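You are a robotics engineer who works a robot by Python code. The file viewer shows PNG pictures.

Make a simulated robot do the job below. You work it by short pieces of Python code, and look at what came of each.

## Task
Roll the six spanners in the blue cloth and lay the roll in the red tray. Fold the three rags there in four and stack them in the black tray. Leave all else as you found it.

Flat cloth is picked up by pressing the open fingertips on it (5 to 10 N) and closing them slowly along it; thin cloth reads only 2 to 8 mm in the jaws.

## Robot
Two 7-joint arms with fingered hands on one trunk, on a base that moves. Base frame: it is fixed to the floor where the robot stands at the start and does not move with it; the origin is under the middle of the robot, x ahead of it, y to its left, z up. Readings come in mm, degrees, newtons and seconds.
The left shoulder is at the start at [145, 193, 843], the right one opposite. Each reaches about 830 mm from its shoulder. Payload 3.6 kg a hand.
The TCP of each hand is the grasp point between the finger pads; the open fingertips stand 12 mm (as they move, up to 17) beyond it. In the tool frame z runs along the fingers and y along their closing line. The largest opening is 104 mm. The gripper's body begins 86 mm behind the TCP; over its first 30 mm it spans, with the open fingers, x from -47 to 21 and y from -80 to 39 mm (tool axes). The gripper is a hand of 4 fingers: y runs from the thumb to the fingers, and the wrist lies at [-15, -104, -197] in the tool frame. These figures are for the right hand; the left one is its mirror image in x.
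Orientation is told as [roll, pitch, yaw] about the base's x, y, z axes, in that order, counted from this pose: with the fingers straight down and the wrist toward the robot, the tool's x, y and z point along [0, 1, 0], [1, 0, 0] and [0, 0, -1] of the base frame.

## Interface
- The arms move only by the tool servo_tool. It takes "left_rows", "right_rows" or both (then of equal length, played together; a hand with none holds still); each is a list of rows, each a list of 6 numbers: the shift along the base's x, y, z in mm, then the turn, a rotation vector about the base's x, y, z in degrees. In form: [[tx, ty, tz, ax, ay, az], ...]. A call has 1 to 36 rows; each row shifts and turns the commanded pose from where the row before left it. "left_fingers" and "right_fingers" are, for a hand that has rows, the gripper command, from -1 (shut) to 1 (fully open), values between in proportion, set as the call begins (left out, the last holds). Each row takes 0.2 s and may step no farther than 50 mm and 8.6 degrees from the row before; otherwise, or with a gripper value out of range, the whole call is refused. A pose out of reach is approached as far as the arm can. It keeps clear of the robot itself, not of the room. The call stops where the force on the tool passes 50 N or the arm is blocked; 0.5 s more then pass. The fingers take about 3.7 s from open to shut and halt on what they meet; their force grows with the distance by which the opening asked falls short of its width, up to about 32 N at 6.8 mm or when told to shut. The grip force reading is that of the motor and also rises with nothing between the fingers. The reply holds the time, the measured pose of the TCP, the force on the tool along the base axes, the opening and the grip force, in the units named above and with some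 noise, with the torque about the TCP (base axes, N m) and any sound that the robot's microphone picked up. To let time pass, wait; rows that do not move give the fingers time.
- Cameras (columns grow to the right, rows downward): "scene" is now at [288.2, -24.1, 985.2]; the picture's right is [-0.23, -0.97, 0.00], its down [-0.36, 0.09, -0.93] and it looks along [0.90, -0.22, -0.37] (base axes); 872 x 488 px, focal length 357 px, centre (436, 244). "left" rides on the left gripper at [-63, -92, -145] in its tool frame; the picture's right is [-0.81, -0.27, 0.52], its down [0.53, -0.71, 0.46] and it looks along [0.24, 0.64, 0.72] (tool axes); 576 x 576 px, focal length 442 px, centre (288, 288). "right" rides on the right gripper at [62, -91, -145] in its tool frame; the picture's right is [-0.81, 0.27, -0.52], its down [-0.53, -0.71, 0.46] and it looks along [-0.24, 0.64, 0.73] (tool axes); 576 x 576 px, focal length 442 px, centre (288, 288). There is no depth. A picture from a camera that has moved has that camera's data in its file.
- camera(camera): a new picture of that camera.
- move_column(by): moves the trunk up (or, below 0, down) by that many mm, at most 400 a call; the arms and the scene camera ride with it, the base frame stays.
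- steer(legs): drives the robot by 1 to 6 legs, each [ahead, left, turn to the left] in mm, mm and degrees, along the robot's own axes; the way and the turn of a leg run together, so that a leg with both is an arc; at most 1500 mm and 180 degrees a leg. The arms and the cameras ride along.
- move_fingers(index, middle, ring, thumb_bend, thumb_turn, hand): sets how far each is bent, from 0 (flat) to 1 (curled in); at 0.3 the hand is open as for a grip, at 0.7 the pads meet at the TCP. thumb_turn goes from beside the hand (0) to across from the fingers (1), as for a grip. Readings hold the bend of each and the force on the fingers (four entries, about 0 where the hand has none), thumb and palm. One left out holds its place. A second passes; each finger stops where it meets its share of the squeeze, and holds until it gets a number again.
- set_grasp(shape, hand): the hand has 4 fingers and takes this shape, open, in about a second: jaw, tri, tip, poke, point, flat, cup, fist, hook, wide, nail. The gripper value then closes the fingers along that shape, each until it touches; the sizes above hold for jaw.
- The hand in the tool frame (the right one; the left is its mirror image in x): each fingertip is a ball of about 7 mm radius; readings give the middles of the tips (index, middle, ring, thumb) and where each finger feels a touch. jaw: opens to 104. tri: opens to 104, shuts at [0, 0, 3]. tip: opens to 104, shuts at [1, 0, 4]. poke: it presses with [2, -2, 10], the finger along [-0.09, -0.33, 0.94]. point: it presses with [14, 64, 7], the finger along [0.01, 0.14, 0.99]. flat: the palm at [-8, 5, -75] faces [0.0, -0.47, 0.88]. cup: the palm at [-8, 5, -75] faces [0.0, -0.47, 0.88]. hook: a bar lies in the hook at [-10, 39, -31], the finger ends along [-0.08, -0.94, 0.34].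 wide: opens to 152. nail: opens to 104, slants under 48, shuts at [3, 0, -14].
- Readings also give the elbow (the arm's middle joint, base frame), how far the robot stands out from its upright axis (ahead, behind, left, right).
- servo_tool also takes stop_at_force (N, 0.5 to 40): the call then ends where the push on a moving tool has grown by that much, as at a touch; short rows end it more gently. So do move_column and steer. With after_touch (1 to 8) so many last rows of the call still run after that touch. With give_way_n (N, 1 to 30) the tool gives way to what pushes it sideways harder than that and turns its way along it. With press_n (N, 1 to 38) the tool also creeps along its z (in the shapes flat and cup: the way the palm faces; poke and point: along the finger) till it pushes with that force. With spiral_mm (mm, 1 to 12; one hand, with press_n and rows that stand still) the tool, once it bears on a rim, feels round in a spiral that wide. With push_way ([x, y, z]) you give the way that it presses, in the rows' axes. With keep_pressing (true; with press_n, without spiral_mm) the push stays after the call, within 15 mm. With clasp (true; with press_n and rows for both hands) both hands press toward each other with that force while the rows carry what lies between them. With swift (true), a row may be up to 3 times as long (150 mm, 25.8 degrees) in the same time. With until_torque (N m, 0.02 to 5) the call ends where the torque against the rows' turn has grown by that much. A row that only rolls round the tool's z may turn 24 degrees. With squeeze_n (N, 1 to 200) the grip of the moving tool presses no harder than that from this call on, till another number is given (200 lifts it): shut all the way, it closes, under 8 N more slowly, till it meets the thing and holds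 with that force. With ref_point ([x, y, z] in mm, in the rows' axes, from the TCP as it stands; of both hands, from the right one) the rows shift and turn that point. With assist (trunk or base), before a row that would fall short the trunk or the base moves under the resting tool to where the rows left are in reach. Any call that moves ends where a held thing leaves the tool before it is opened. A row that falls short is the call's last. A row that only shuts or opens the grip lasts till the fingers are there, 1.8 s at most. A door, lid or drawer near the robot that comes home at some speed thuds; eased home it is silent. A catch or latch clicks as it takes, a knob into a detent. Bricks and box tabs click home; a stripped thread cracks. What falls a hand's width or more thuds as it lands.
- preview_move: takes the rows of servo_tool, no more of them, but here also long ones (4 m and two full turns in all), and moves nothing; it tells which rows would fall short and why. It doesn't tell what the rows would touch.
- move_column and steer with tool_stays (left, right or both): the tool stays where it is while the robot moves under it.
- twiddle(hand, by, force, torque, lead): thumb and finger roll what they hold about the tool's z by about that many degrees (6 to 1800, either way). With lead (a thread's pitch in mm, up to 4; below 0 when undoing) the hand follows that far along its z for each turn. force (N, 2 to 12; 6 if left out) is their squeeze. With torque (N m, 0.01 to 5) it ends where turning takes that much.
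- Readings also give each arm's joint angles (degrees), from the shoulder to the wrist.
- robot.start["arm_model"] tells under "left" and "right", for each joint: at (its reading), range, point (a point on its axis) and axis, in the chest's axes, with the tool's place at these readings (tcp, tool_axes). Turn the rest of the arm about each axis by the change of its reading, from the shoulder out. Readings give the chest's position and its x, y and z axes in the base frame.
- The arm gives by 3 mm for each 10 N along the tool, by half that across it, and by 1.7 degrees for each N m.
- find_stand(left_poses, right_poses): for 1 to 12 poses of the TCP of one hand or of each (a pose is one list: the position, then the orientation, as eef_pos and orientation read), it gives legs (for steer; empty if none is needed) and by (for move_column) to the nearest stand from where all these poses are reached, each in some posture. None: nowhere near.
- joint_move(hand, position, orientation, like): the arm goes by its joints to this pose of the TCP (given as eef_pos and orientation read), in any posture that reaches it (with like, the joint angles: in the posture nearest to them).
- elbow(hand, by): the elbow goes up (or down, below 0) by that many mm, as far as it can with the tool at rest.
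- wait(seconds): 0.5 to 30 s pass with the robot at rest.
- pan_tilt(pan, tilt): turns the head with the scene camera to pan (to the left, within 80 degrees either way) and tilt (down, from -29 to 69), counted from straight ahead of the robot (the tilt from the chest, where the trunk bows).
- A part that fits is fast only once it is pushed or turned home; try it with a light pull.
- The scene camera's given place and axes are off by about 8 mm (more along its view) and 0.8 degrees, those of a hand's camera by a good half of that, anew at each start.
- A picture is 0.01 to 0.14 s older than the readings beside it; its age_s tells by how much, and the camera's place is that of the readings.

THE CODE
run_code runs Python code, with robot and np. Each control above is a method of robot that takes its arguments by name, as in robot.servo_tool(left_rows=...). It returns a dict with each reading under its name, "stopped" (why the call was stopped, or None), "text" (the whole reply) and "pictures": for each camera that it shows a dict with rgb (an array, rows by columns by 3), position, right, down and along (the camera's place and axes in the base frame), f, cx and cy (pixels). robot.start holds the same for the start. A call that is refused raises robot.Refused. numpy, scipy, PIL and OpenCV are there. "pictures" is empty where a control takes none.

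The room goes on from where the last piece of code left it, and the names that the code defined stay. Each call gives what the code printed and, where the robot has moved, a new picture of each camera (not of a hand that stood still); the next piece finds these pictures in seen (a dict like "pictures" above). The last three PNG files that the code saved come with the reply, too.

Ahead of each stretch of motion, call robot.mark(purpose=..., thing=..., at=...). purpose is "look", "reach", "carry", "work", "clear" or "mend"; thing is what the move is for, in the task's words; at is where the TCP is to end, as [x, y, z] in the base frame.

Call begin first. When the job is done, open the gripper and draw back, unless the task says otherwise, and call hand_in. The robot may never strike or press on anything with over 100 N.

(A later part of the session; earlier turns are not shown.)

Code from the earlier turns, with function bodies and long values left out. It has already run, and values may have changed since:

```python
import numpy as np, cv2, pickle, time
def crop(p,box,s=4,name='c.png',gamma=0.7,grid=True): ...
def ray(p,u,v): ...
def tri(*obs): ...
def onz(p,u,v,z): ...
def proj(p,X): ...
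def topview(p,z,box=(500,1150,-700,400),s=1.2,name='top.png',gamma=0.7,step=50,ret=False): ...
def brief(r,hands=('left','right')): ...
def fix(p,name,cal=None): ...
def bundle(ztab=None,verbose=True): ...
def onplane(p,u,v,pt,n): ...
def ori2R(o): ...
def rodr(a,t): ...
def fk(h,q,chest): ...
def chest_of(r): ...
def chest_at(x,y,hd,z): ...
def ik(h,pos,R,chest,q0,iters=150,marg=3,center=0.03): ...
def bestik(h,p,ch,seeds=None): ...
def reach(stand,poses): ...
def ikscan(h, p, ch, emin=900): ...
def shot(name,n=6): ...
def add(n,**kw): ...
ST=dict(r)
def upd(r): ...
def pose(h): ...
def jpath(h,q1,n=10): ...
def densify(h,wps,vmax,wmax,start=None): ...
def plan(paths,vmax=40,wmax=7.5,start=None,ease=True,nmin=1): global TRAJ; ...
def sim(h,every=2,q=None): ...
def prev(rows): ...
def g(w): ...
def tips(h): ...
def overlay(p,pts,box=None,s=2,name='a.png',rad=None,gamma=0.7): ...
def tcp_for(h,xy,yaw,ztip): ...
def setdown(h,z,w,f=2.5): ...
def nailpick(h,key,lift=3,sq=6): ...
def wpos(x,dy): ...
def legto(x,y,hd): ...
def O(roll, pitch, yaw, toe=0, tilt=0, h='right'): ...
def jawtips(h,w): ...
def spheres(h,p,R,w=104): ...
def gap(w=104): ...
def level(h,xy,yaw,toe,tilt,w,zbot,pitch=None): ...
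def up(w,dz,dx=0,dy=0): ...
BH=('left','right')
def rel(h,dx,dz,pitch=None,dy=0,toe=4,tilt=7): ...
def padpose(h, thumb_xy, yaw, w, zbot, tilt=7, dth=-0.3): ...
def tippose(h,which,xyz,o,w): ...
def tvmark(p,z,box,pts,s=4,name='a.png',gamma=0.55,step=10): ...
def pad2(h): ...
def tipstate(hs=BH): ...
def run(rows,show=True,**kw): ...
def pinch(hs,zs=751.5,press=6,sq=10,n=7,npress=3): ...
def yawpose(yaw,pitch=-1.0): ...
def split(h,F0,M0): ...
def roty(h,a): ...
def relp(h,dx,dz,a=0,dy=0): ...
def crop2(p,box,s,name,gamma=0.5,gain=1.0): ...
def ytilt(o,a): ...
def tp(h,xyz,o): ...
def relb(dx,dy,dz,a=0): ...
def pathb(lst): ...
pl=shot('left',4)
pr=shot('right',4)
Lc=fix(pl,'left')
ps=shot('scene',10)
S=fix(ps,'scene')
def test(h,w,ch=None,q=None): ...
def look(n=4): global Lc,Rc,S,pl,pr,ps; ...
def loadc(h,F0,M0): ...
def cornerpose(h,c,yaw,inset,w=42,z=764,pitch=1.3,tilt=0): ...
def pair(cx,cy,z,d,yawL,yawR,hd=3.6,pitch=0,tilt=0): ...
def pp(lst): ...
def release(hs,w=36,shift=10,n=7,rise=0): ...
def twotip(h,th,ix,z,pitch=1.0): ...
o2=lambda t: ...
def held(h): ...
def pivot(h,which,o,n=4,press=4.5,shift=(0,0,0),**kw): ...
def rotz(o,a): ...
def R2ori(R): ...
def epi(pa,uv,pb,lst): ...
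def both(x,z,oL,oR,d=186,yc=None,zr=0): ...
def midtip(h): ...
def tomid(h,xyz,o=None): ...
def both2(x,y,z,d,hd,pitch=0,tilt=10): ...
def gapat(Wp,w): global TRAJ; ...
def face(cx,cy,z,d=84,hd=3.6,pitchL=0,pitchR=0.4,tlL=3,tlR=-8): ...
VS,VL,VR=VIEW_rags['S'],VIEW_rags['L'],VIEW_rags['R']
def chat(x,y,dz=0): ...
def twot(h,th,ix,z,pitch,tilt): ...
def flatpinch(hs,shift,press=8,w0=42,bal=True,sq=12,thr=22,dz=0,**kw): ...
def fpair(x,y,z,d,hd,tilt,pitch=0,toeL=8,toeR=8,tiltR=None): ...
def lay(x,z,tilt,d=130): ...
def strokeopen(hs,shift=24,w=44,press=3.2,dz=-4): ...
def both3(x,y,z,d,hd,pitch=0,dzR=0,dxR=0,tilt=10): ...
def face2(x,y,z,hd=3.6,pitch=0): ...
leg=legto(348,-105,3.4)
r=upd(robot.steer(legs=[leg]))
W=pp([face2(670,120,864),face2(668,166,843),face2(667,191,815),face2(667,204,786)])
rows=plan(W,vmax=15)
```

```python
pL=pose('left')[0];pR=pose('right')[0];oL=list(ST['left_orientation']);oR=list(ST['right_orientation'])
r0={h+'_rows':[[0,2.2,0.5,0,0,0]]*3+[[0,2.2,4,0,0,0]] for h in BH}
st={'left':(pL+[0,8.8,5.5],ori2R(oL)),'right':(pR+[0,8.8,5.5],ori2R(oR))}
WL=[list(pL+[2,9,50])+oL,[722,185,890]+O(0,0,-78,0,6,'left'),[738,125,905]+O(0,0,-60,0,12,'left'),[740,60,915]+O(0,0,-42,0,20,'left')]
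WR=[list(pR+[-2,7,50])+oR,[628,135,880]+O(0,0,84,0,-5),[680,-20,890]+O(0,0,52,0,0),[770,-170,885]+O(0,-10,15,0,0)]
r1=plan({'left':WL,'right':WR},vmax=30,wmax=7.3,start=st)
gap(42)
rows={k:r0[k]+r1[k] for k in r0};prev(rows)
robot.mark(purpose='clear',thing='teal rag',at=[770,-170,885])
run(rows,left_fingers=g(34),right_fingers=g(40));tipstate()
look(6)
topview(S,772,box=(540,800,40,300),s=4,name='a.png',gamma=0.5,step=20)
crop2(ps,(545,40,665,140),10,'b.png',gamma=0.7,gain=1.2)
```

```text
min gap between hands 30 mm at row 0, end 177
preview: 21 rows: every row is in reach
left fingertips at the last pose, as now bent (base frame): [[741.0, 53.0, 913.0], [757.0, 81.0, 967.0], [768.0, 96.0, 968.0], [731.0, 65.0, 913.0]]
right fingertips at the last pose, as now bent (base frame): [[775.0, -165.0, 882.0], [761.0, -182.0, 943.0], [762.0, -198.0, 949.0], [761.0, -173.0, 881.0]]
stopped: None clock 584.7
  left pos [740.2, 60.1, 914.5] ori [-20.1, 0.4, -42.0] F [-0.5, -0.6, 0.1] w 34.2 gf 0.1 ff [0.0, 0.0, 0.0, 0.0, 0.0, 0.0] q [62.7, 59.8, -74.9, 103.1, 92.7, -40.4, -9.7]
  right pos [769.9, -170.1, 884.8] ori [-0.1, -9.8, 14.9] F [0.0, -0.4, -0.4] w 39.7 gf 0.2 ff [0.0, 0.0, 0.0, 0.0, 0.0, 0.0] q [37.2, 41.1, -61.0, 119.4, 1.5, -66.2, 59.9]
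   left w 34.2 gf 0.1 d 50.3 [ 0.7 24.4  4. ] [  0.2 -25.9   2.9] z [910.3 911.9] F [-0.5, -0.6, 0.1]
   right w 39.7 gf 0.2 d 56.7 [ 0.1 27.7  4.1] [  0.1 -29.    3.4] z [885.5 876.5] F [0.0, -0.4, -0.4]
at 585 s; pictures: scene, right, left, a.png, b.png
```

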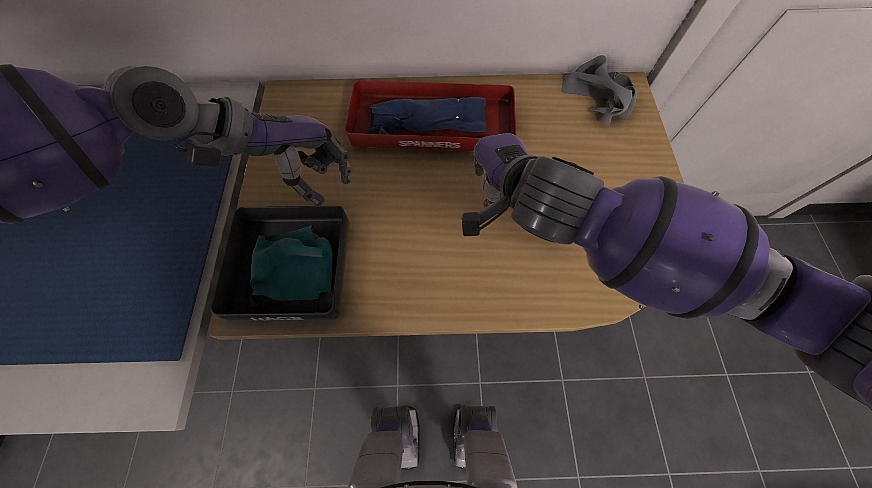

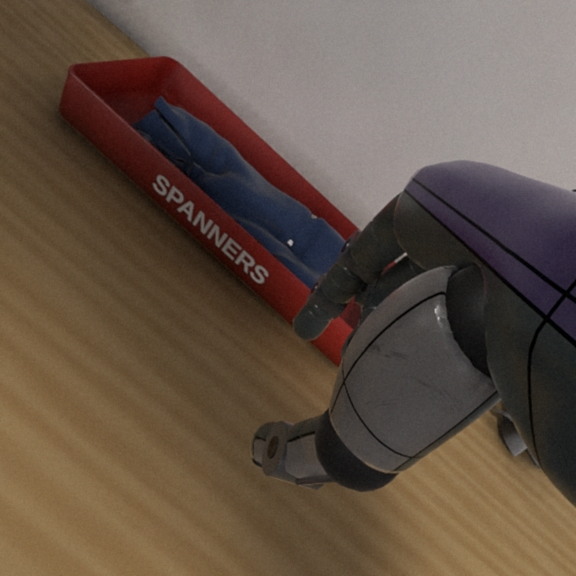

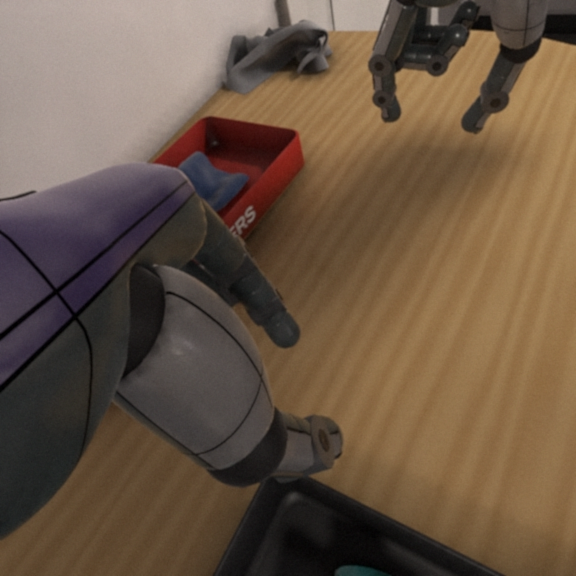

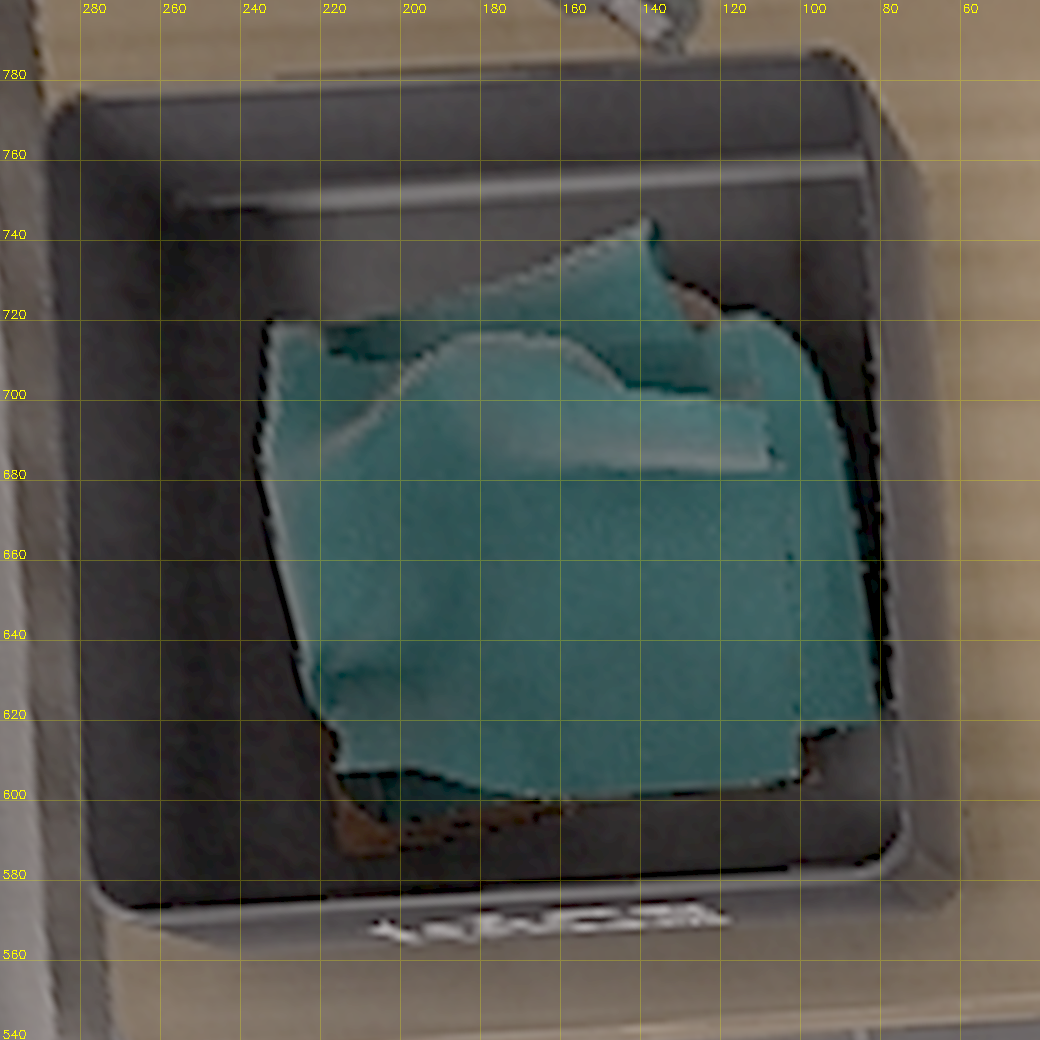

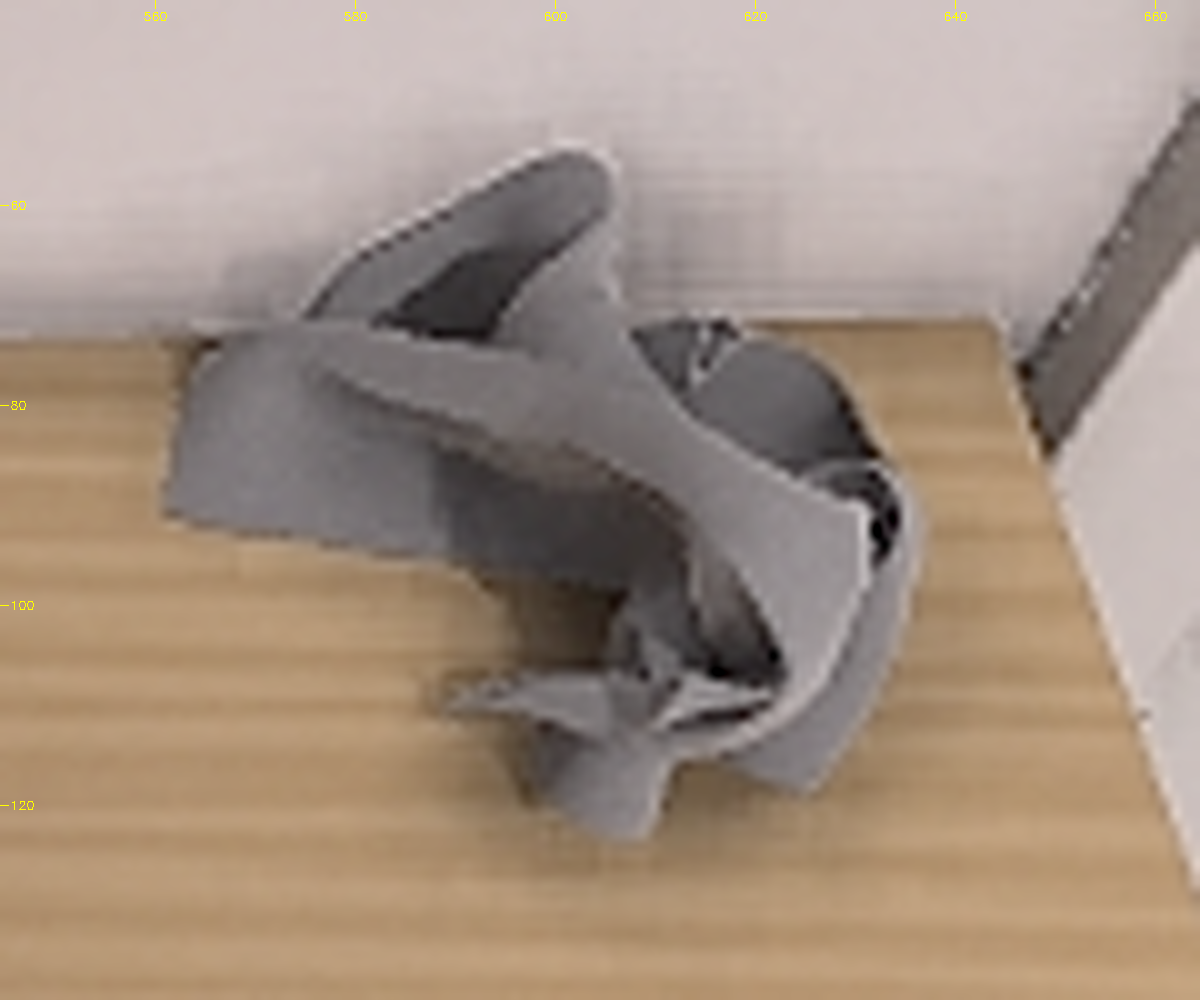

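```python
crop2(VL,(205,0,365,105),7,'a.png',gamma=0.8,gain=1.2)
crop2(VR,(310,25,455,155),8,'b.png',gamma=0.8,gain=1.2)
crop2(pl,(210,10,350,105),8,'c.png',gamma=0.8,gain=1.3)
```

```text
at 585 s; pictures: a.png, b.png, c.png
```

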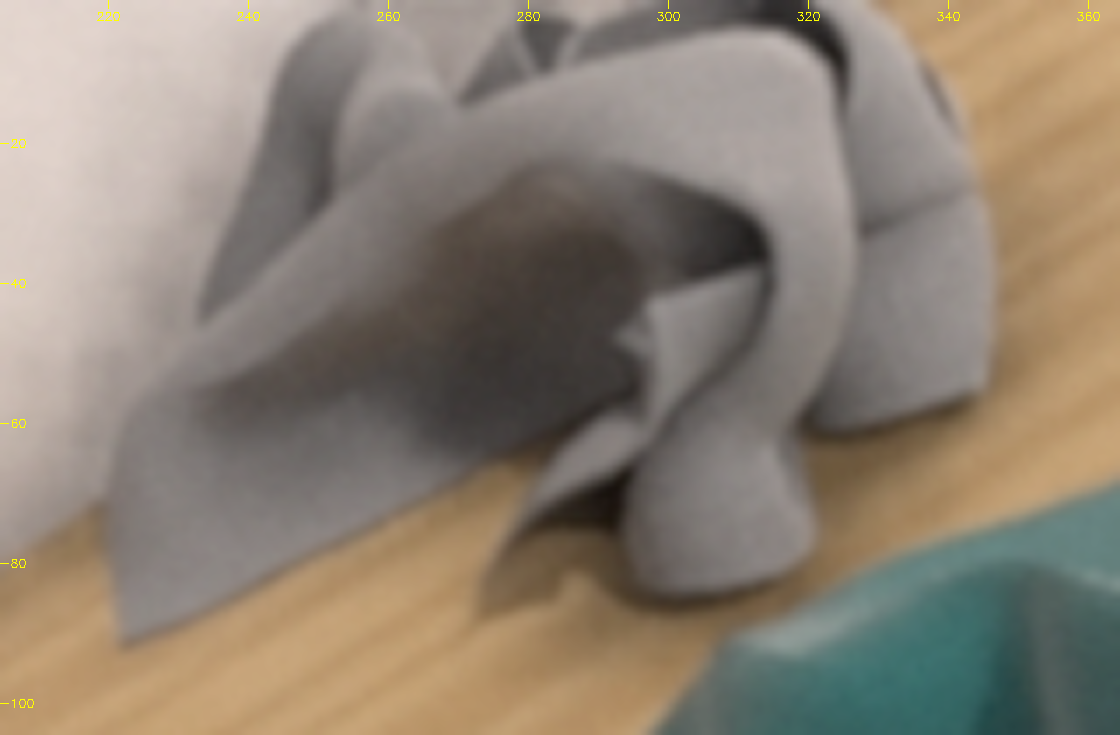

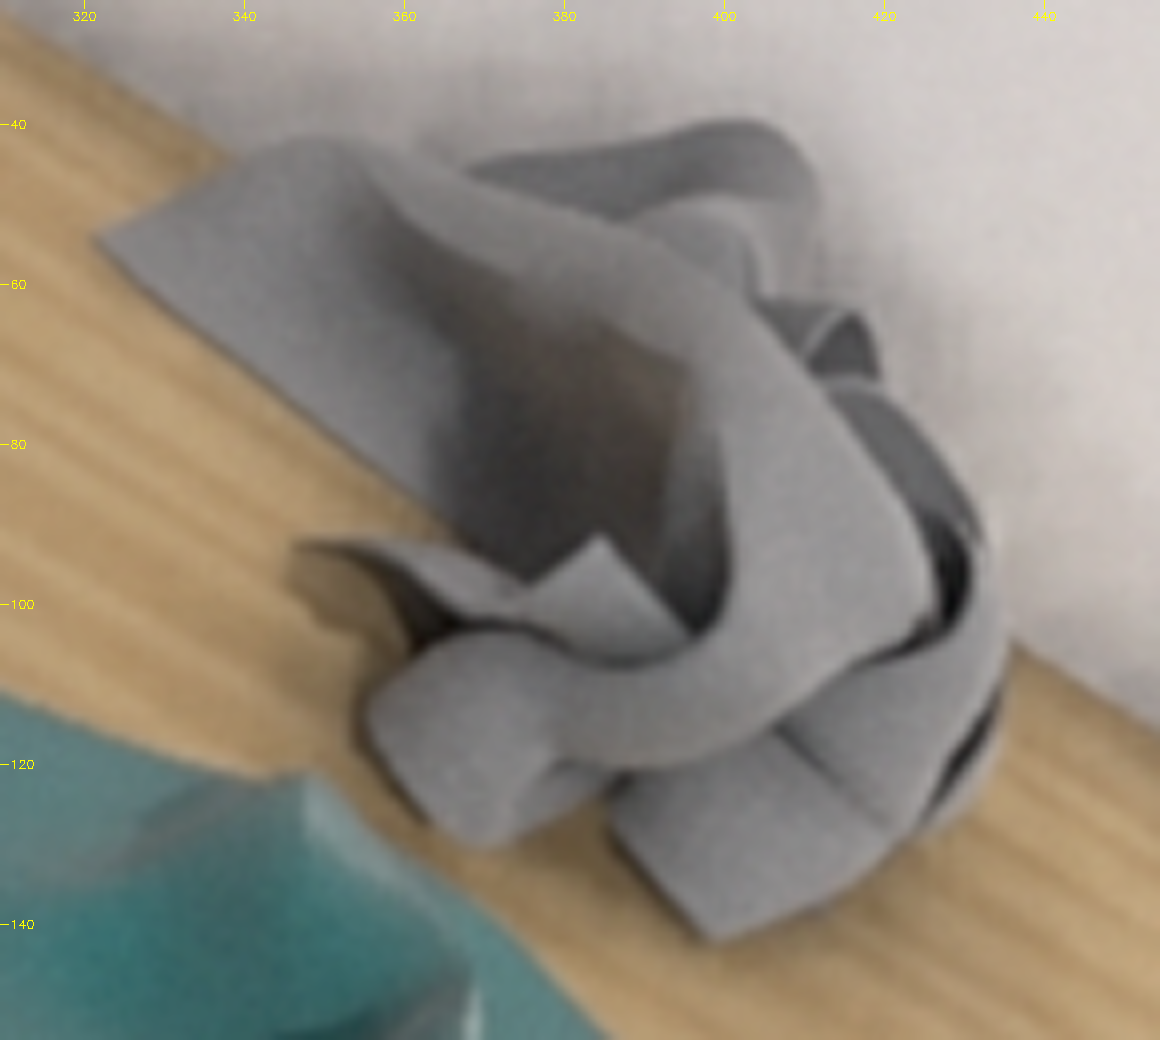

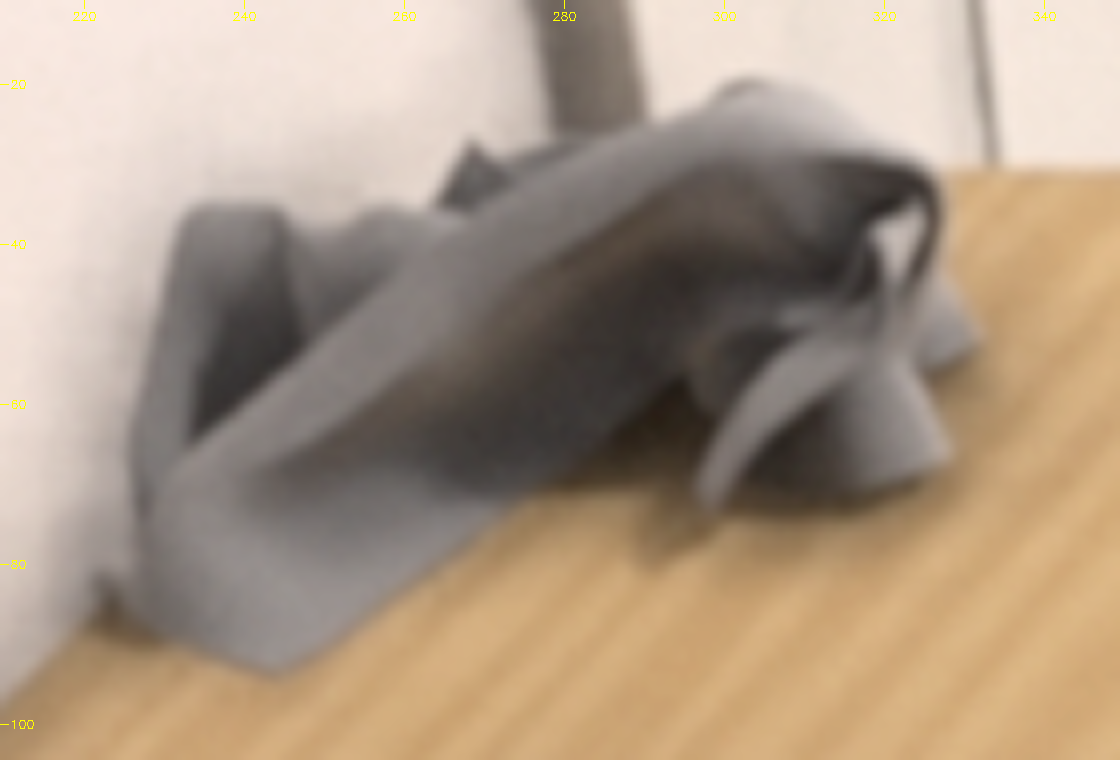

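```python
print(tri((VR,320.5,54),(VL,222,92),(S,560.5,91),(Lc,244.5,94)))
print(tri((VR,346,92.5),(VL,275,80),(S,588.5,110.5),(Lc,297,73.5)))
print(tri((VR,399,142.5),(VL,345.5,55),(S,625.5,119),(Lc,332.5,53)))
for pitch in (-12,-22,-32):
    Pn=tippose('right','thumb',[1131,-378,761],O(0,pitch,-8,0,0),8)
    r=robot.find_stand(right_poses=[[float(v) for v in Pn]]);print(pitch,np.round(Pn),r['text'])
```

```text
(array([1124.5, -362.7,  751.1]), [0.4, 0.8, 0.9, 1.0])
(array([1060.7, -416.6,  759.7]), [1.2, 2.7, 1.8, 0.6])
(array([1046. , -497.1,  751.3]), [0.3, 0.6, 0.6, 0.4])
-12 [1142. -379.  766.    0.  -12.   -8.] legs: [[150.0, -75.0, 0.0]]
by: -100.0
-22 [1140. -379.  768.   -0.  -22.   -8.] legs: [[150.0, 0.0, 0.0]]
by: -100.0
-32 [1139. -379.  770.    0.  -32.   -8.] legs: [[75.0, 0.0, 0.0]]
by: -200.0
at 585 s; pictures: scene
```

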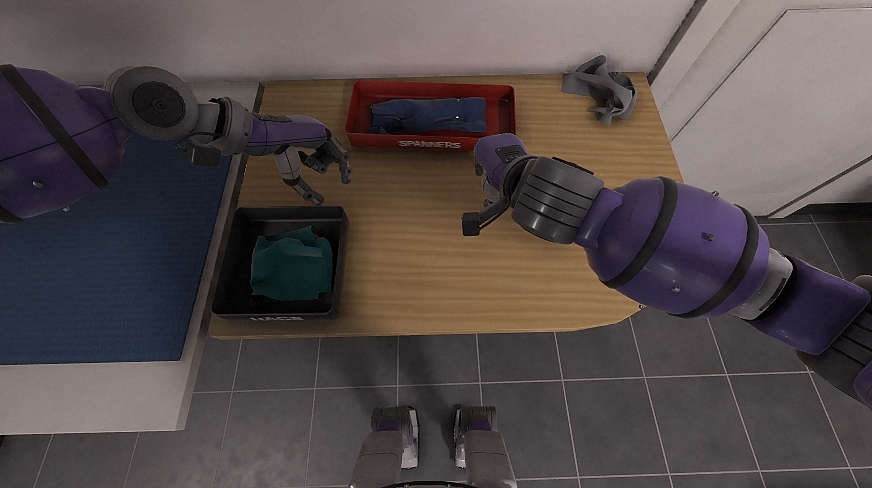

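```python
print({k:v for k,v in ST.items() if 'left_' not in k and 'right_' not in k and k not in('text',)})
print({k:v for k,v in robot.start.items() if 'left_' not in k and 'right_' not in k and k not in('text','arm_model','pictures')})
c0,Rc0=chest_of(ST);b0=np.array(ST['robot x, y, heading'][:2])
for dz,dx in ((-100,42),(-135,54)):
    ch=(c0+np.array([400-b0[0]+dx,-300-b0[1],dz]),Rc0)
    for pitch in (-22,-30):
        test('right',tippose('right','thumb',[1135,-378,761],O(0,pitch,6,0,0),8),ch)
```

```text
{'stopped': None, 'clock': 584.7, 'trunk travel left (down, up)': [-512.0, 24.0], 'robot x, y, heading': [349.2, -110.7, 3.2], 'stands out': [470.0, 260.0, 520.0, 450.0], 'chest position': [354.1, -108.2, 1295.0], 'chest axes': [[0.974, 0.0567, -0.2194], [-0.0581, 0.9983, 0.0], [0.219, 0.0128, 0.9756]], 'head pan, tilt': [0.0, 66.0], 'pictures': {}, "left joints allow a turn about the tool's z of": [160.0, -170.0], "right joints allow a turn about the tool's z of": [100.0, -250.0], 'stopped in row 3 (left hand)': 'the held thing left the tool; the commanded pose is now the measured one', 'stopped in row 4 (right hand)': "the force on the tool changed by as much as was asked; the commanded pose now lies on the row's line, as far along as the tool got", 'stopped in row 4 (left hand)': 'the held thing left the tool; the commanded pose is now the measured one', 'taken': '', 'stopped in row 2 (left hand)': 'the held thing left the tool; the commanded pose is now the measured one'}
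{'stopped': None, 'clock': 0.0, 'trunk travel left (down, up)': [-84.0, 452.0], 'robot x, y, heading': [-0.6, 1.7, -0.0], 'stands out': [570.0, 300.0, 490.0, 500.0], 'chest position': [131.0, 0.0, 857.5], 'chest axes': [[0.696, 0.0, -0.718], [0.0, 1.0, 0.0], [0.718, 0.0, 0.696]], 'head pan, tilt': [-13.6, 21.9]}
right [1144. -377.  768.    0.  -22.    6.] e0.0 [ 62.  13. -57.  45.   1. -27.  56.] el [ 725. -522. 1001.] wr [ 976. -410.  912.] sh [ 478. -489. 1191.]
right [1143. -377.  769.   -0.  -30.    6.] e0.0 [ 56.  13. -50.  48. -23. -23.  70.] el [ 706. -523.  978.] wr [ 957. -412.  888.] sh [ 478. -489. 1191.]
right [1144. -377.  768.    0.  -22.    6.] e0.0 [ 61.  19. -56.  59.   4. -36.  54.] el [ 730. -553.  965.] wr [ 976. -410.  912.] sh [ 490. -489. 1156.]
right [1143. -377.  769.   -0.  -30.    6.] e0.0 [ 55.  19. -53.  62. -13. -32.  65.] el [ 712. -555.  945.] wr [ 957. -412.  888.] sh [ 490. -489. 1156.]
at 585 s; pictures: none, as the robot has not moved
```

```python
print(pose('left'),pose('right'))
```

```text
(array([740.2,  60.1, 914.5]), array([[ 0.62659377,  0.74312672, -0.23482532],
       [ 0.6994884 , -0.6691143 , -0.25100206],
       [-0.34365132, -0.00698126, -0.93907137]])) (array([ 769.9, -170.1,  884.8]), array([[-0.25684532,  0.95227462,  0.16493492],
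       [ 0.96645099,  0.25338069,  0.04207973],
       [-0.00171986,  0.1702095 , -0.9854064 ]]))
at 585 s; pictures: none, as the robot has not moved
```

```python
look()
from PIL import Image
Image.fromarray(ps['rgb']).resize((1744,976),Image.LANCZOS).save('s.png')
topview(S,752,box=(900,1250,-650,-200),s=2.5,name='t.png',gamma=0.7)
print(ST['robot x, y, heading'])
```

```text
[349.2, -110.7, 3.2]
at 585 s; pictures: s.png, t.png
```

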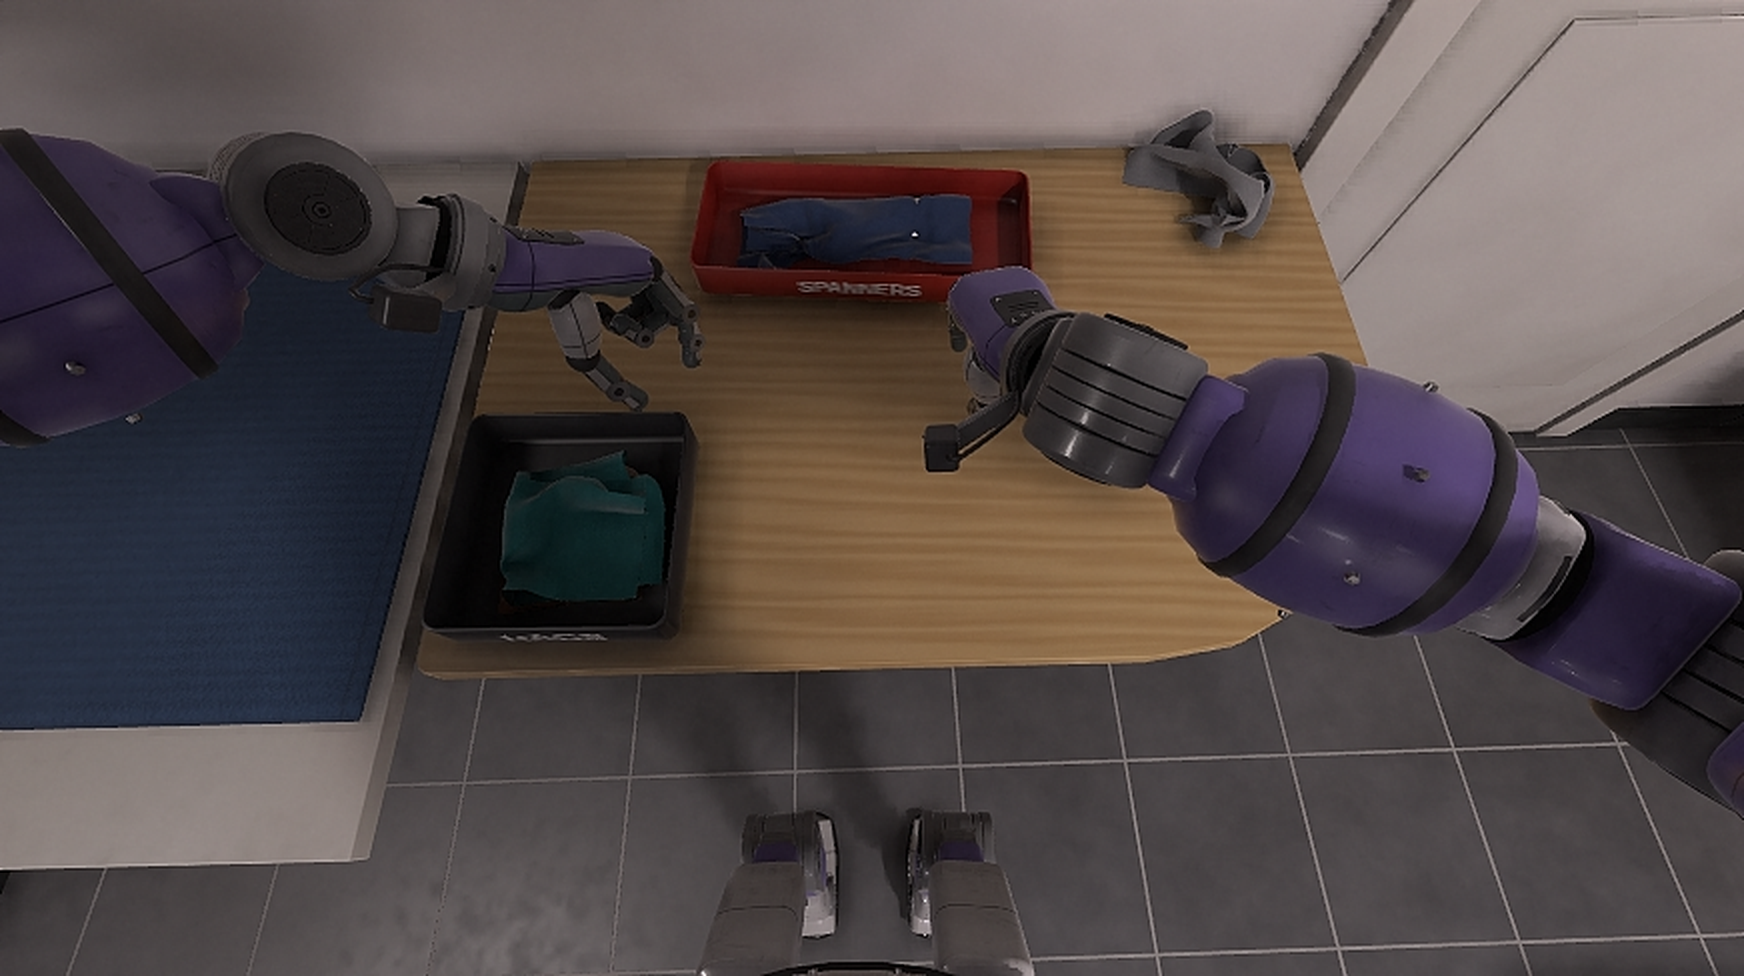

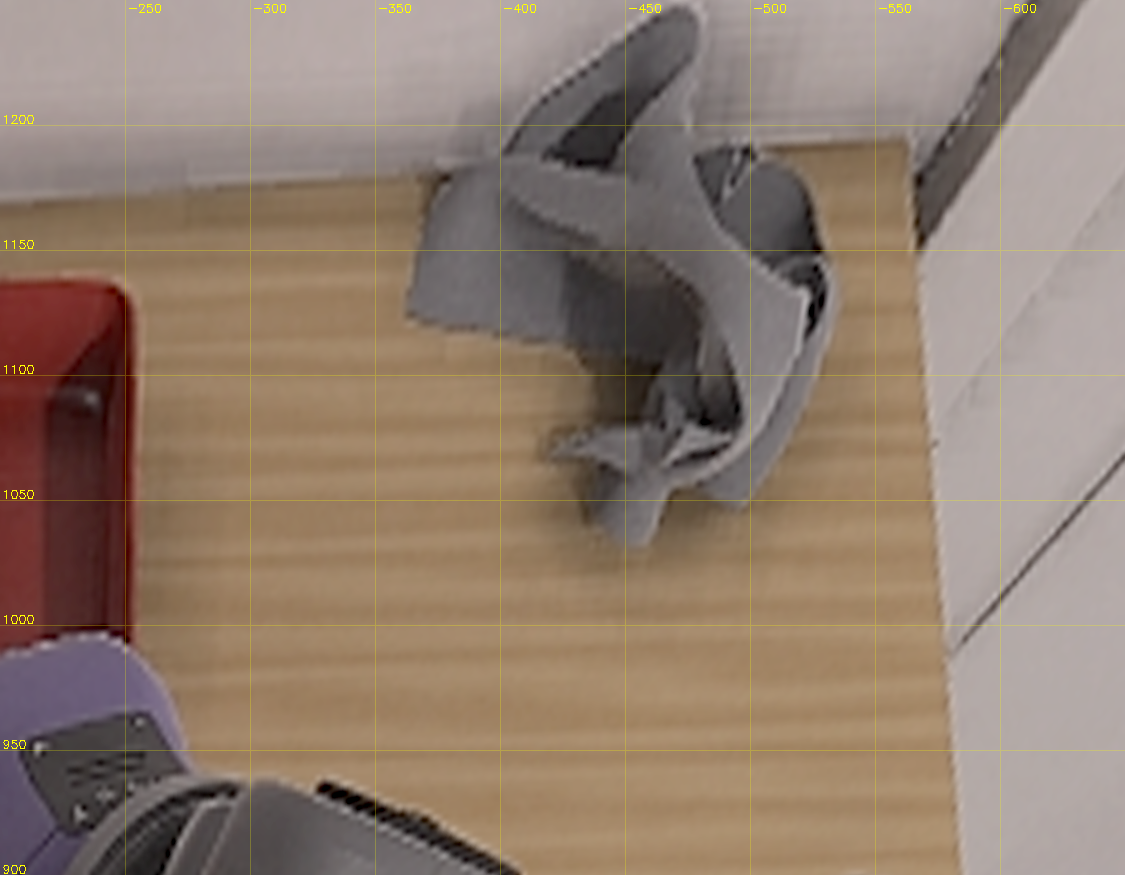

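```python
for pit in (-22,-30,-38):
    w=tippose('right','thumb',[1135,-378,761],O(0,pit,6),8)
    r=robot.find_stand(right_poses=[w, tippose('right','thumb',[800,-330,761],O(0,-15,6),8)])
    print(pit,r['text'][:300])
print(ST.keys())
print({k:ST[k] for k in ST if 'stand' in k or 'chest' in k or 'column' in k})
```

```text
-22 legs: [[150.0, -75.0, 0.0]]
by: -100.0
-30 legs: [[150.0, -75.0, 0.0]]
by: -100.0
-38 legs: [[150.0, -75.0, 0.0]]
by: -100.0
dict_keys(['stopped', 'text', 'clock', 'left_eef_pos', 'left_orientation', 'left_wrist_force', 'left_moment', 'left_width', 'left_grasp_force', 'left_shape', 'left_bend', 'left_finger forces', 'left_fingertips', 'left_joint angles', 'left_elbow', 'right_eef_pos', 'right_orientation', 'right_wrist_force', 'right_moment', 'right_width', 'right_grasp_force', 'right_shape', 'right_bend', 'right_finger forces', 'right_fingertips', 'right_joint angles', 'right_elbow', 'trunk travel left (down, up)', 'robot x, y, heading', 'stands out', 'chest position', 'chest axes', 'head pan, tilt', 'pictures', "left joints allow a turn about the tool's z of", "right joints allow a turn about the tool's z of", 'left_mean force', 'left_touch', 'right_mean force', 'stopped in row 3 (left hand)', 'right_touch', 'stopped in row 4 (right hand)', 'stopped in row 4 (left hand)', 'taken', 'stopped in row 2 (left hand)'])
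{'stands out': [470.0, 260.0, 520.0, 450.0], 'chest position': [354.1, -108.2, 1295.0], 'chest axes': [[0.974, 0.0567, -0.2194], [-0.0581, 0.9983, 0.0], [0.219, 0.0128, 0.9756]]}
at 585 s; pictures: scene
```

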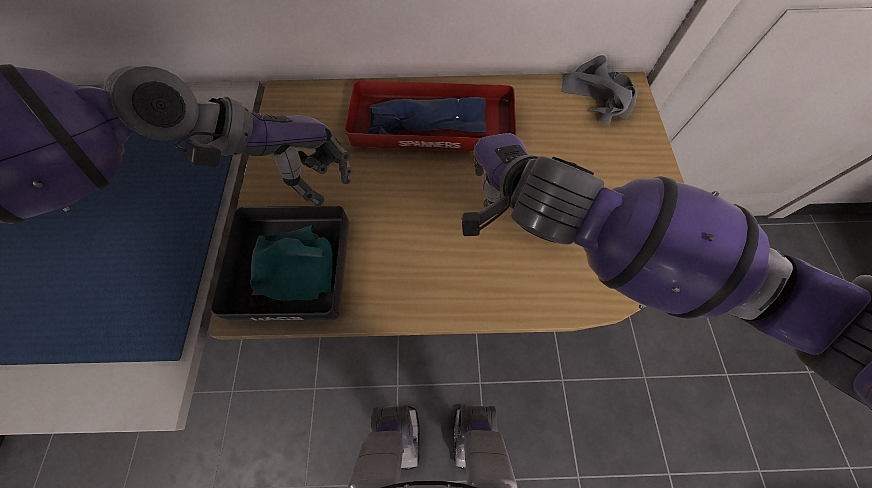

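```python
robot.mark(purpose="reach",thing="grey rag",at=[1135,-378,761])
r=upd(robot.steer(legs=[legto(400,-300,3.6)]));print(r['stopped'],ST['robot x, y, heading'])
r=upd(robot.move_column(by=-90));print(r['stopped'],ST['chest position'],ST['trunk travel left (down, up)'])
print(pose('left')[0],pose('right')[0])
for pit in (-22,-28):
    test('right',tippose('right','thumb',[1135,-378,761],O(0,pit,6),8))
look()
Image.fromarray(ps['rgb']).resize((1744,976),Image.LANCZOS).save('s.png')
topview(S,752,box=(900,1250,-650,-200),s=2.5,name='t.png',gamma=0.7)
```

```text
None [399.5, -297.7, 3.7]
None [448.5, -293.5, 1199.2] [-422.0, 114.0]
[ 790.4 -125.2  825.5] [ 822.  -355.2  796.2]
right [1144. -377.  768.    0.  -22.    6.] e0.0 [ 70.   9. -37.  46.  -1. -27.  38.] el [ 711. -503.  981.] wr [ 976. -410.  912.] sh [ 479. -485. 1190.]
right [1144. -377.  769.    0.  -28.    6.] e0.0 [ 65.   9. -33.  49. -14. -22.  45.] el [ 696. -502.  965.] wr [ 961. -411.  894.] sh [ 479. -485. 1190.]
at 589 s; pictures: scene, right, left, s.png, t.png
```

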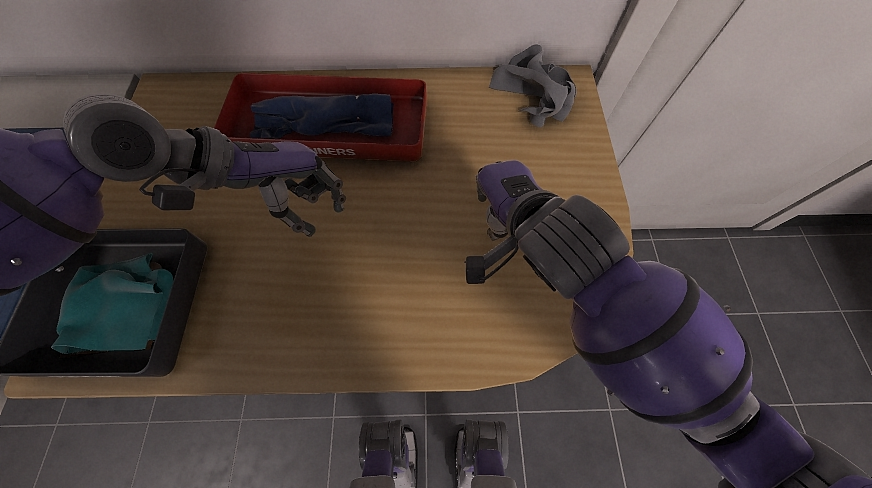

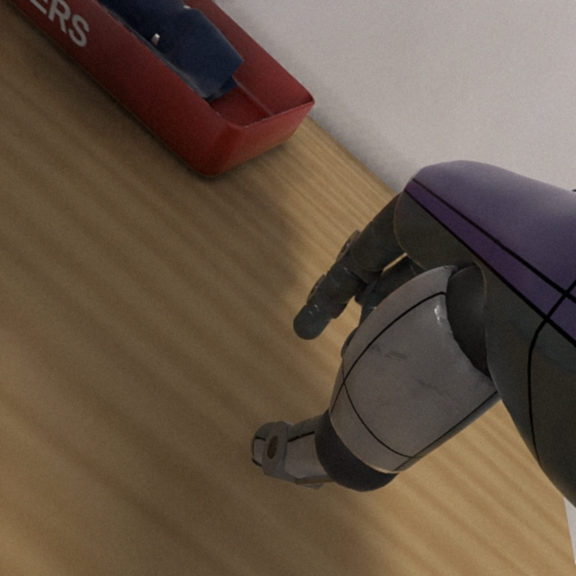

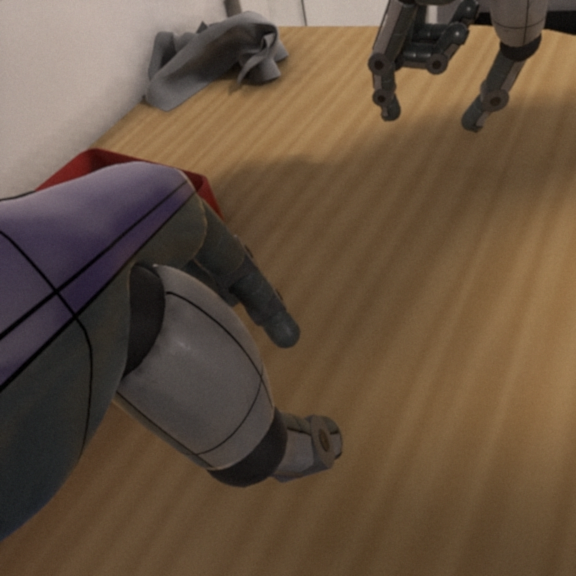

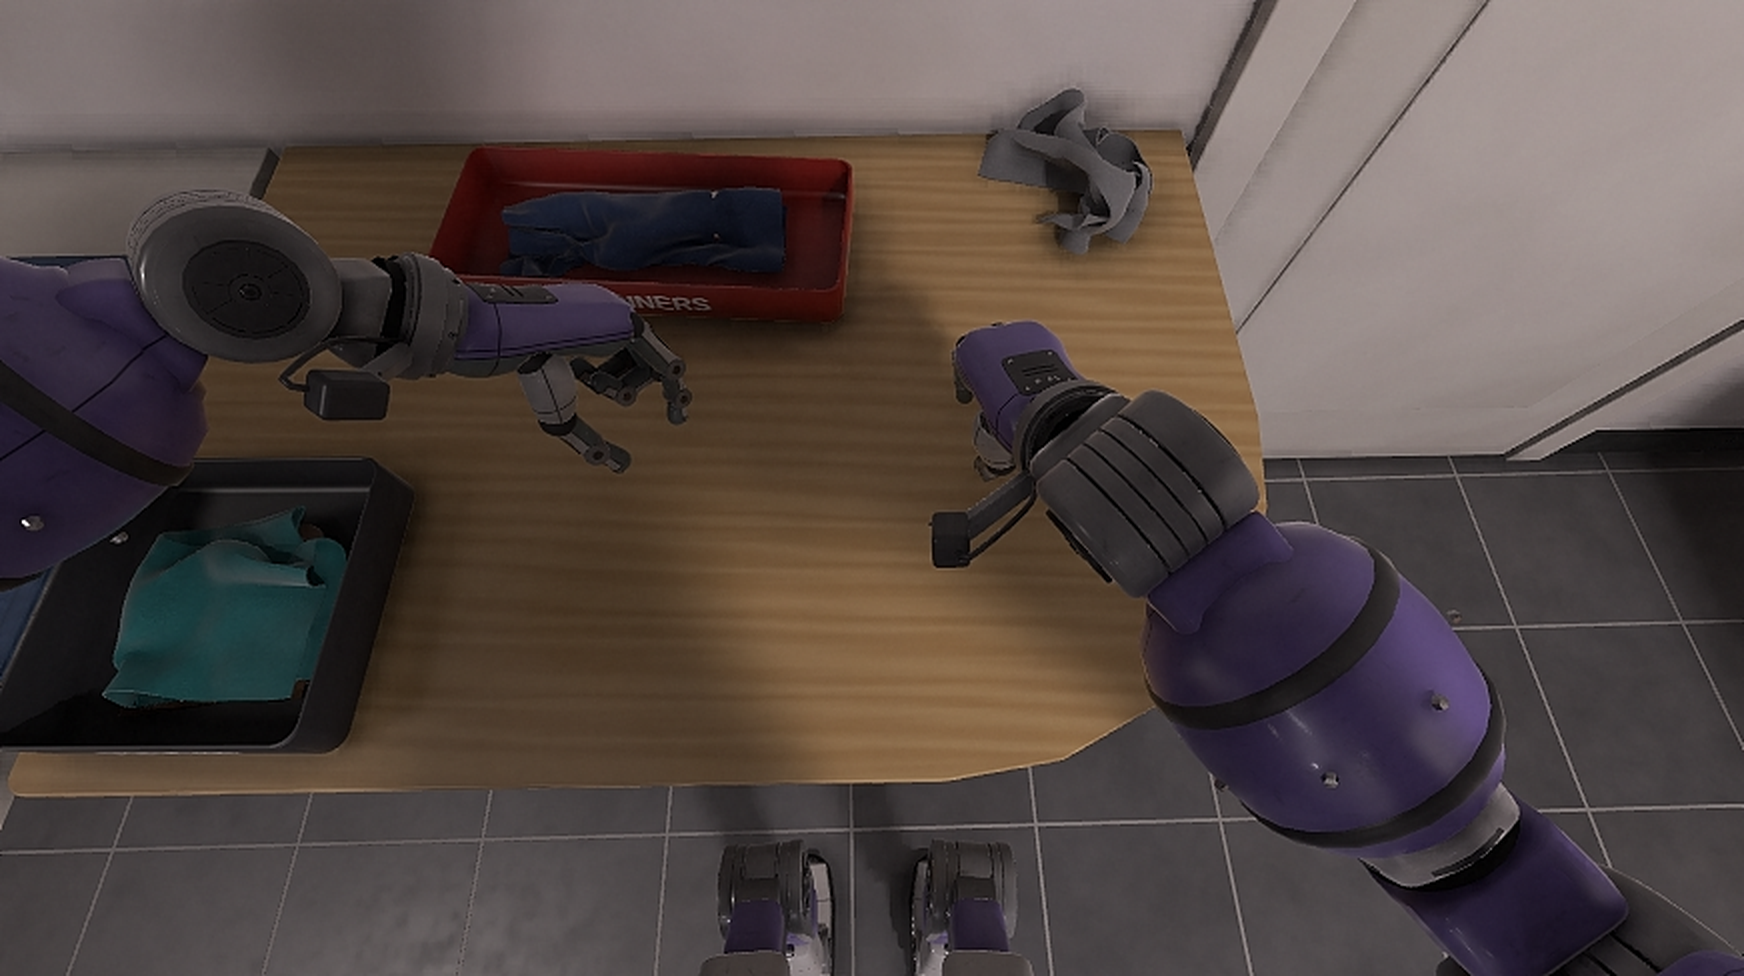

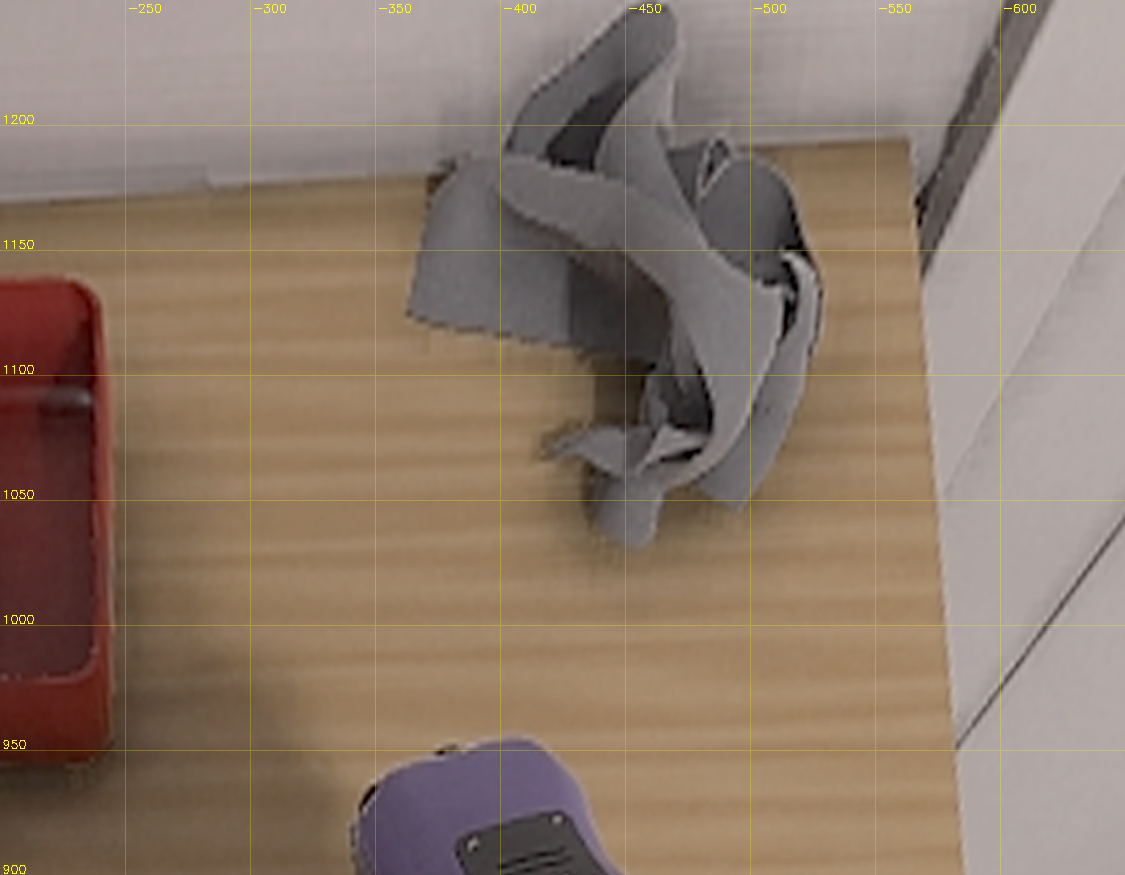

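```python
robot.mark(purpose="reach",thing="grey rag",at=[1142,-375,769])
o=O(0,-28,6)
w1=tippose('right','thumb',[1040,-368,800],O(0,-25,7),10)
w2=tippose('right','thumb',[1122,-374,780],o,10)
w3=tippose('right','thumb',[1132,-375,765],o,10)
rows=plan({'right':[w1,w2,w3]},vmax=34)
prev(rows)
r=run(rows,right_fingers=g(10))
print(tips('right').round(1),ST['right_wrist_force'])
look()
crop2(pl,(60,0,360,200),4,'a.png',0.7)
```

```text
preview: 10 rows: every row is in reach
right fingertips at the last pose, as now bent (base frame): [[1167.0, -371.0, 782.0], [1117.0, -385.0, 812.0], [1111.0, -402.0, 817.0], [1117.0, -376.0, 756.0]]
stopped: None clock 591.5
  right pos [1141.3, -373.5, 772.8] ori [-0.2, -28.3, 6.2] F [0.6, -0.6, -0.3] w 10.3 gf 0.1 ff [0.0, 0.0, 0.0, 0.0, 0.0, 0.0] q [63.3, 6.1, -25.9, 50.4, -13.7, -22.1, 37.2]
[[1152.9 -371.1  774.5]
 [1117.8 -384.6  812.4]
 [1112.2 -401.6  817.7]
 [1131.6 -374.9  764.1]] [0.6, -0.6, -0.3]
at 591 s; pictures: scene, right, a.png
```

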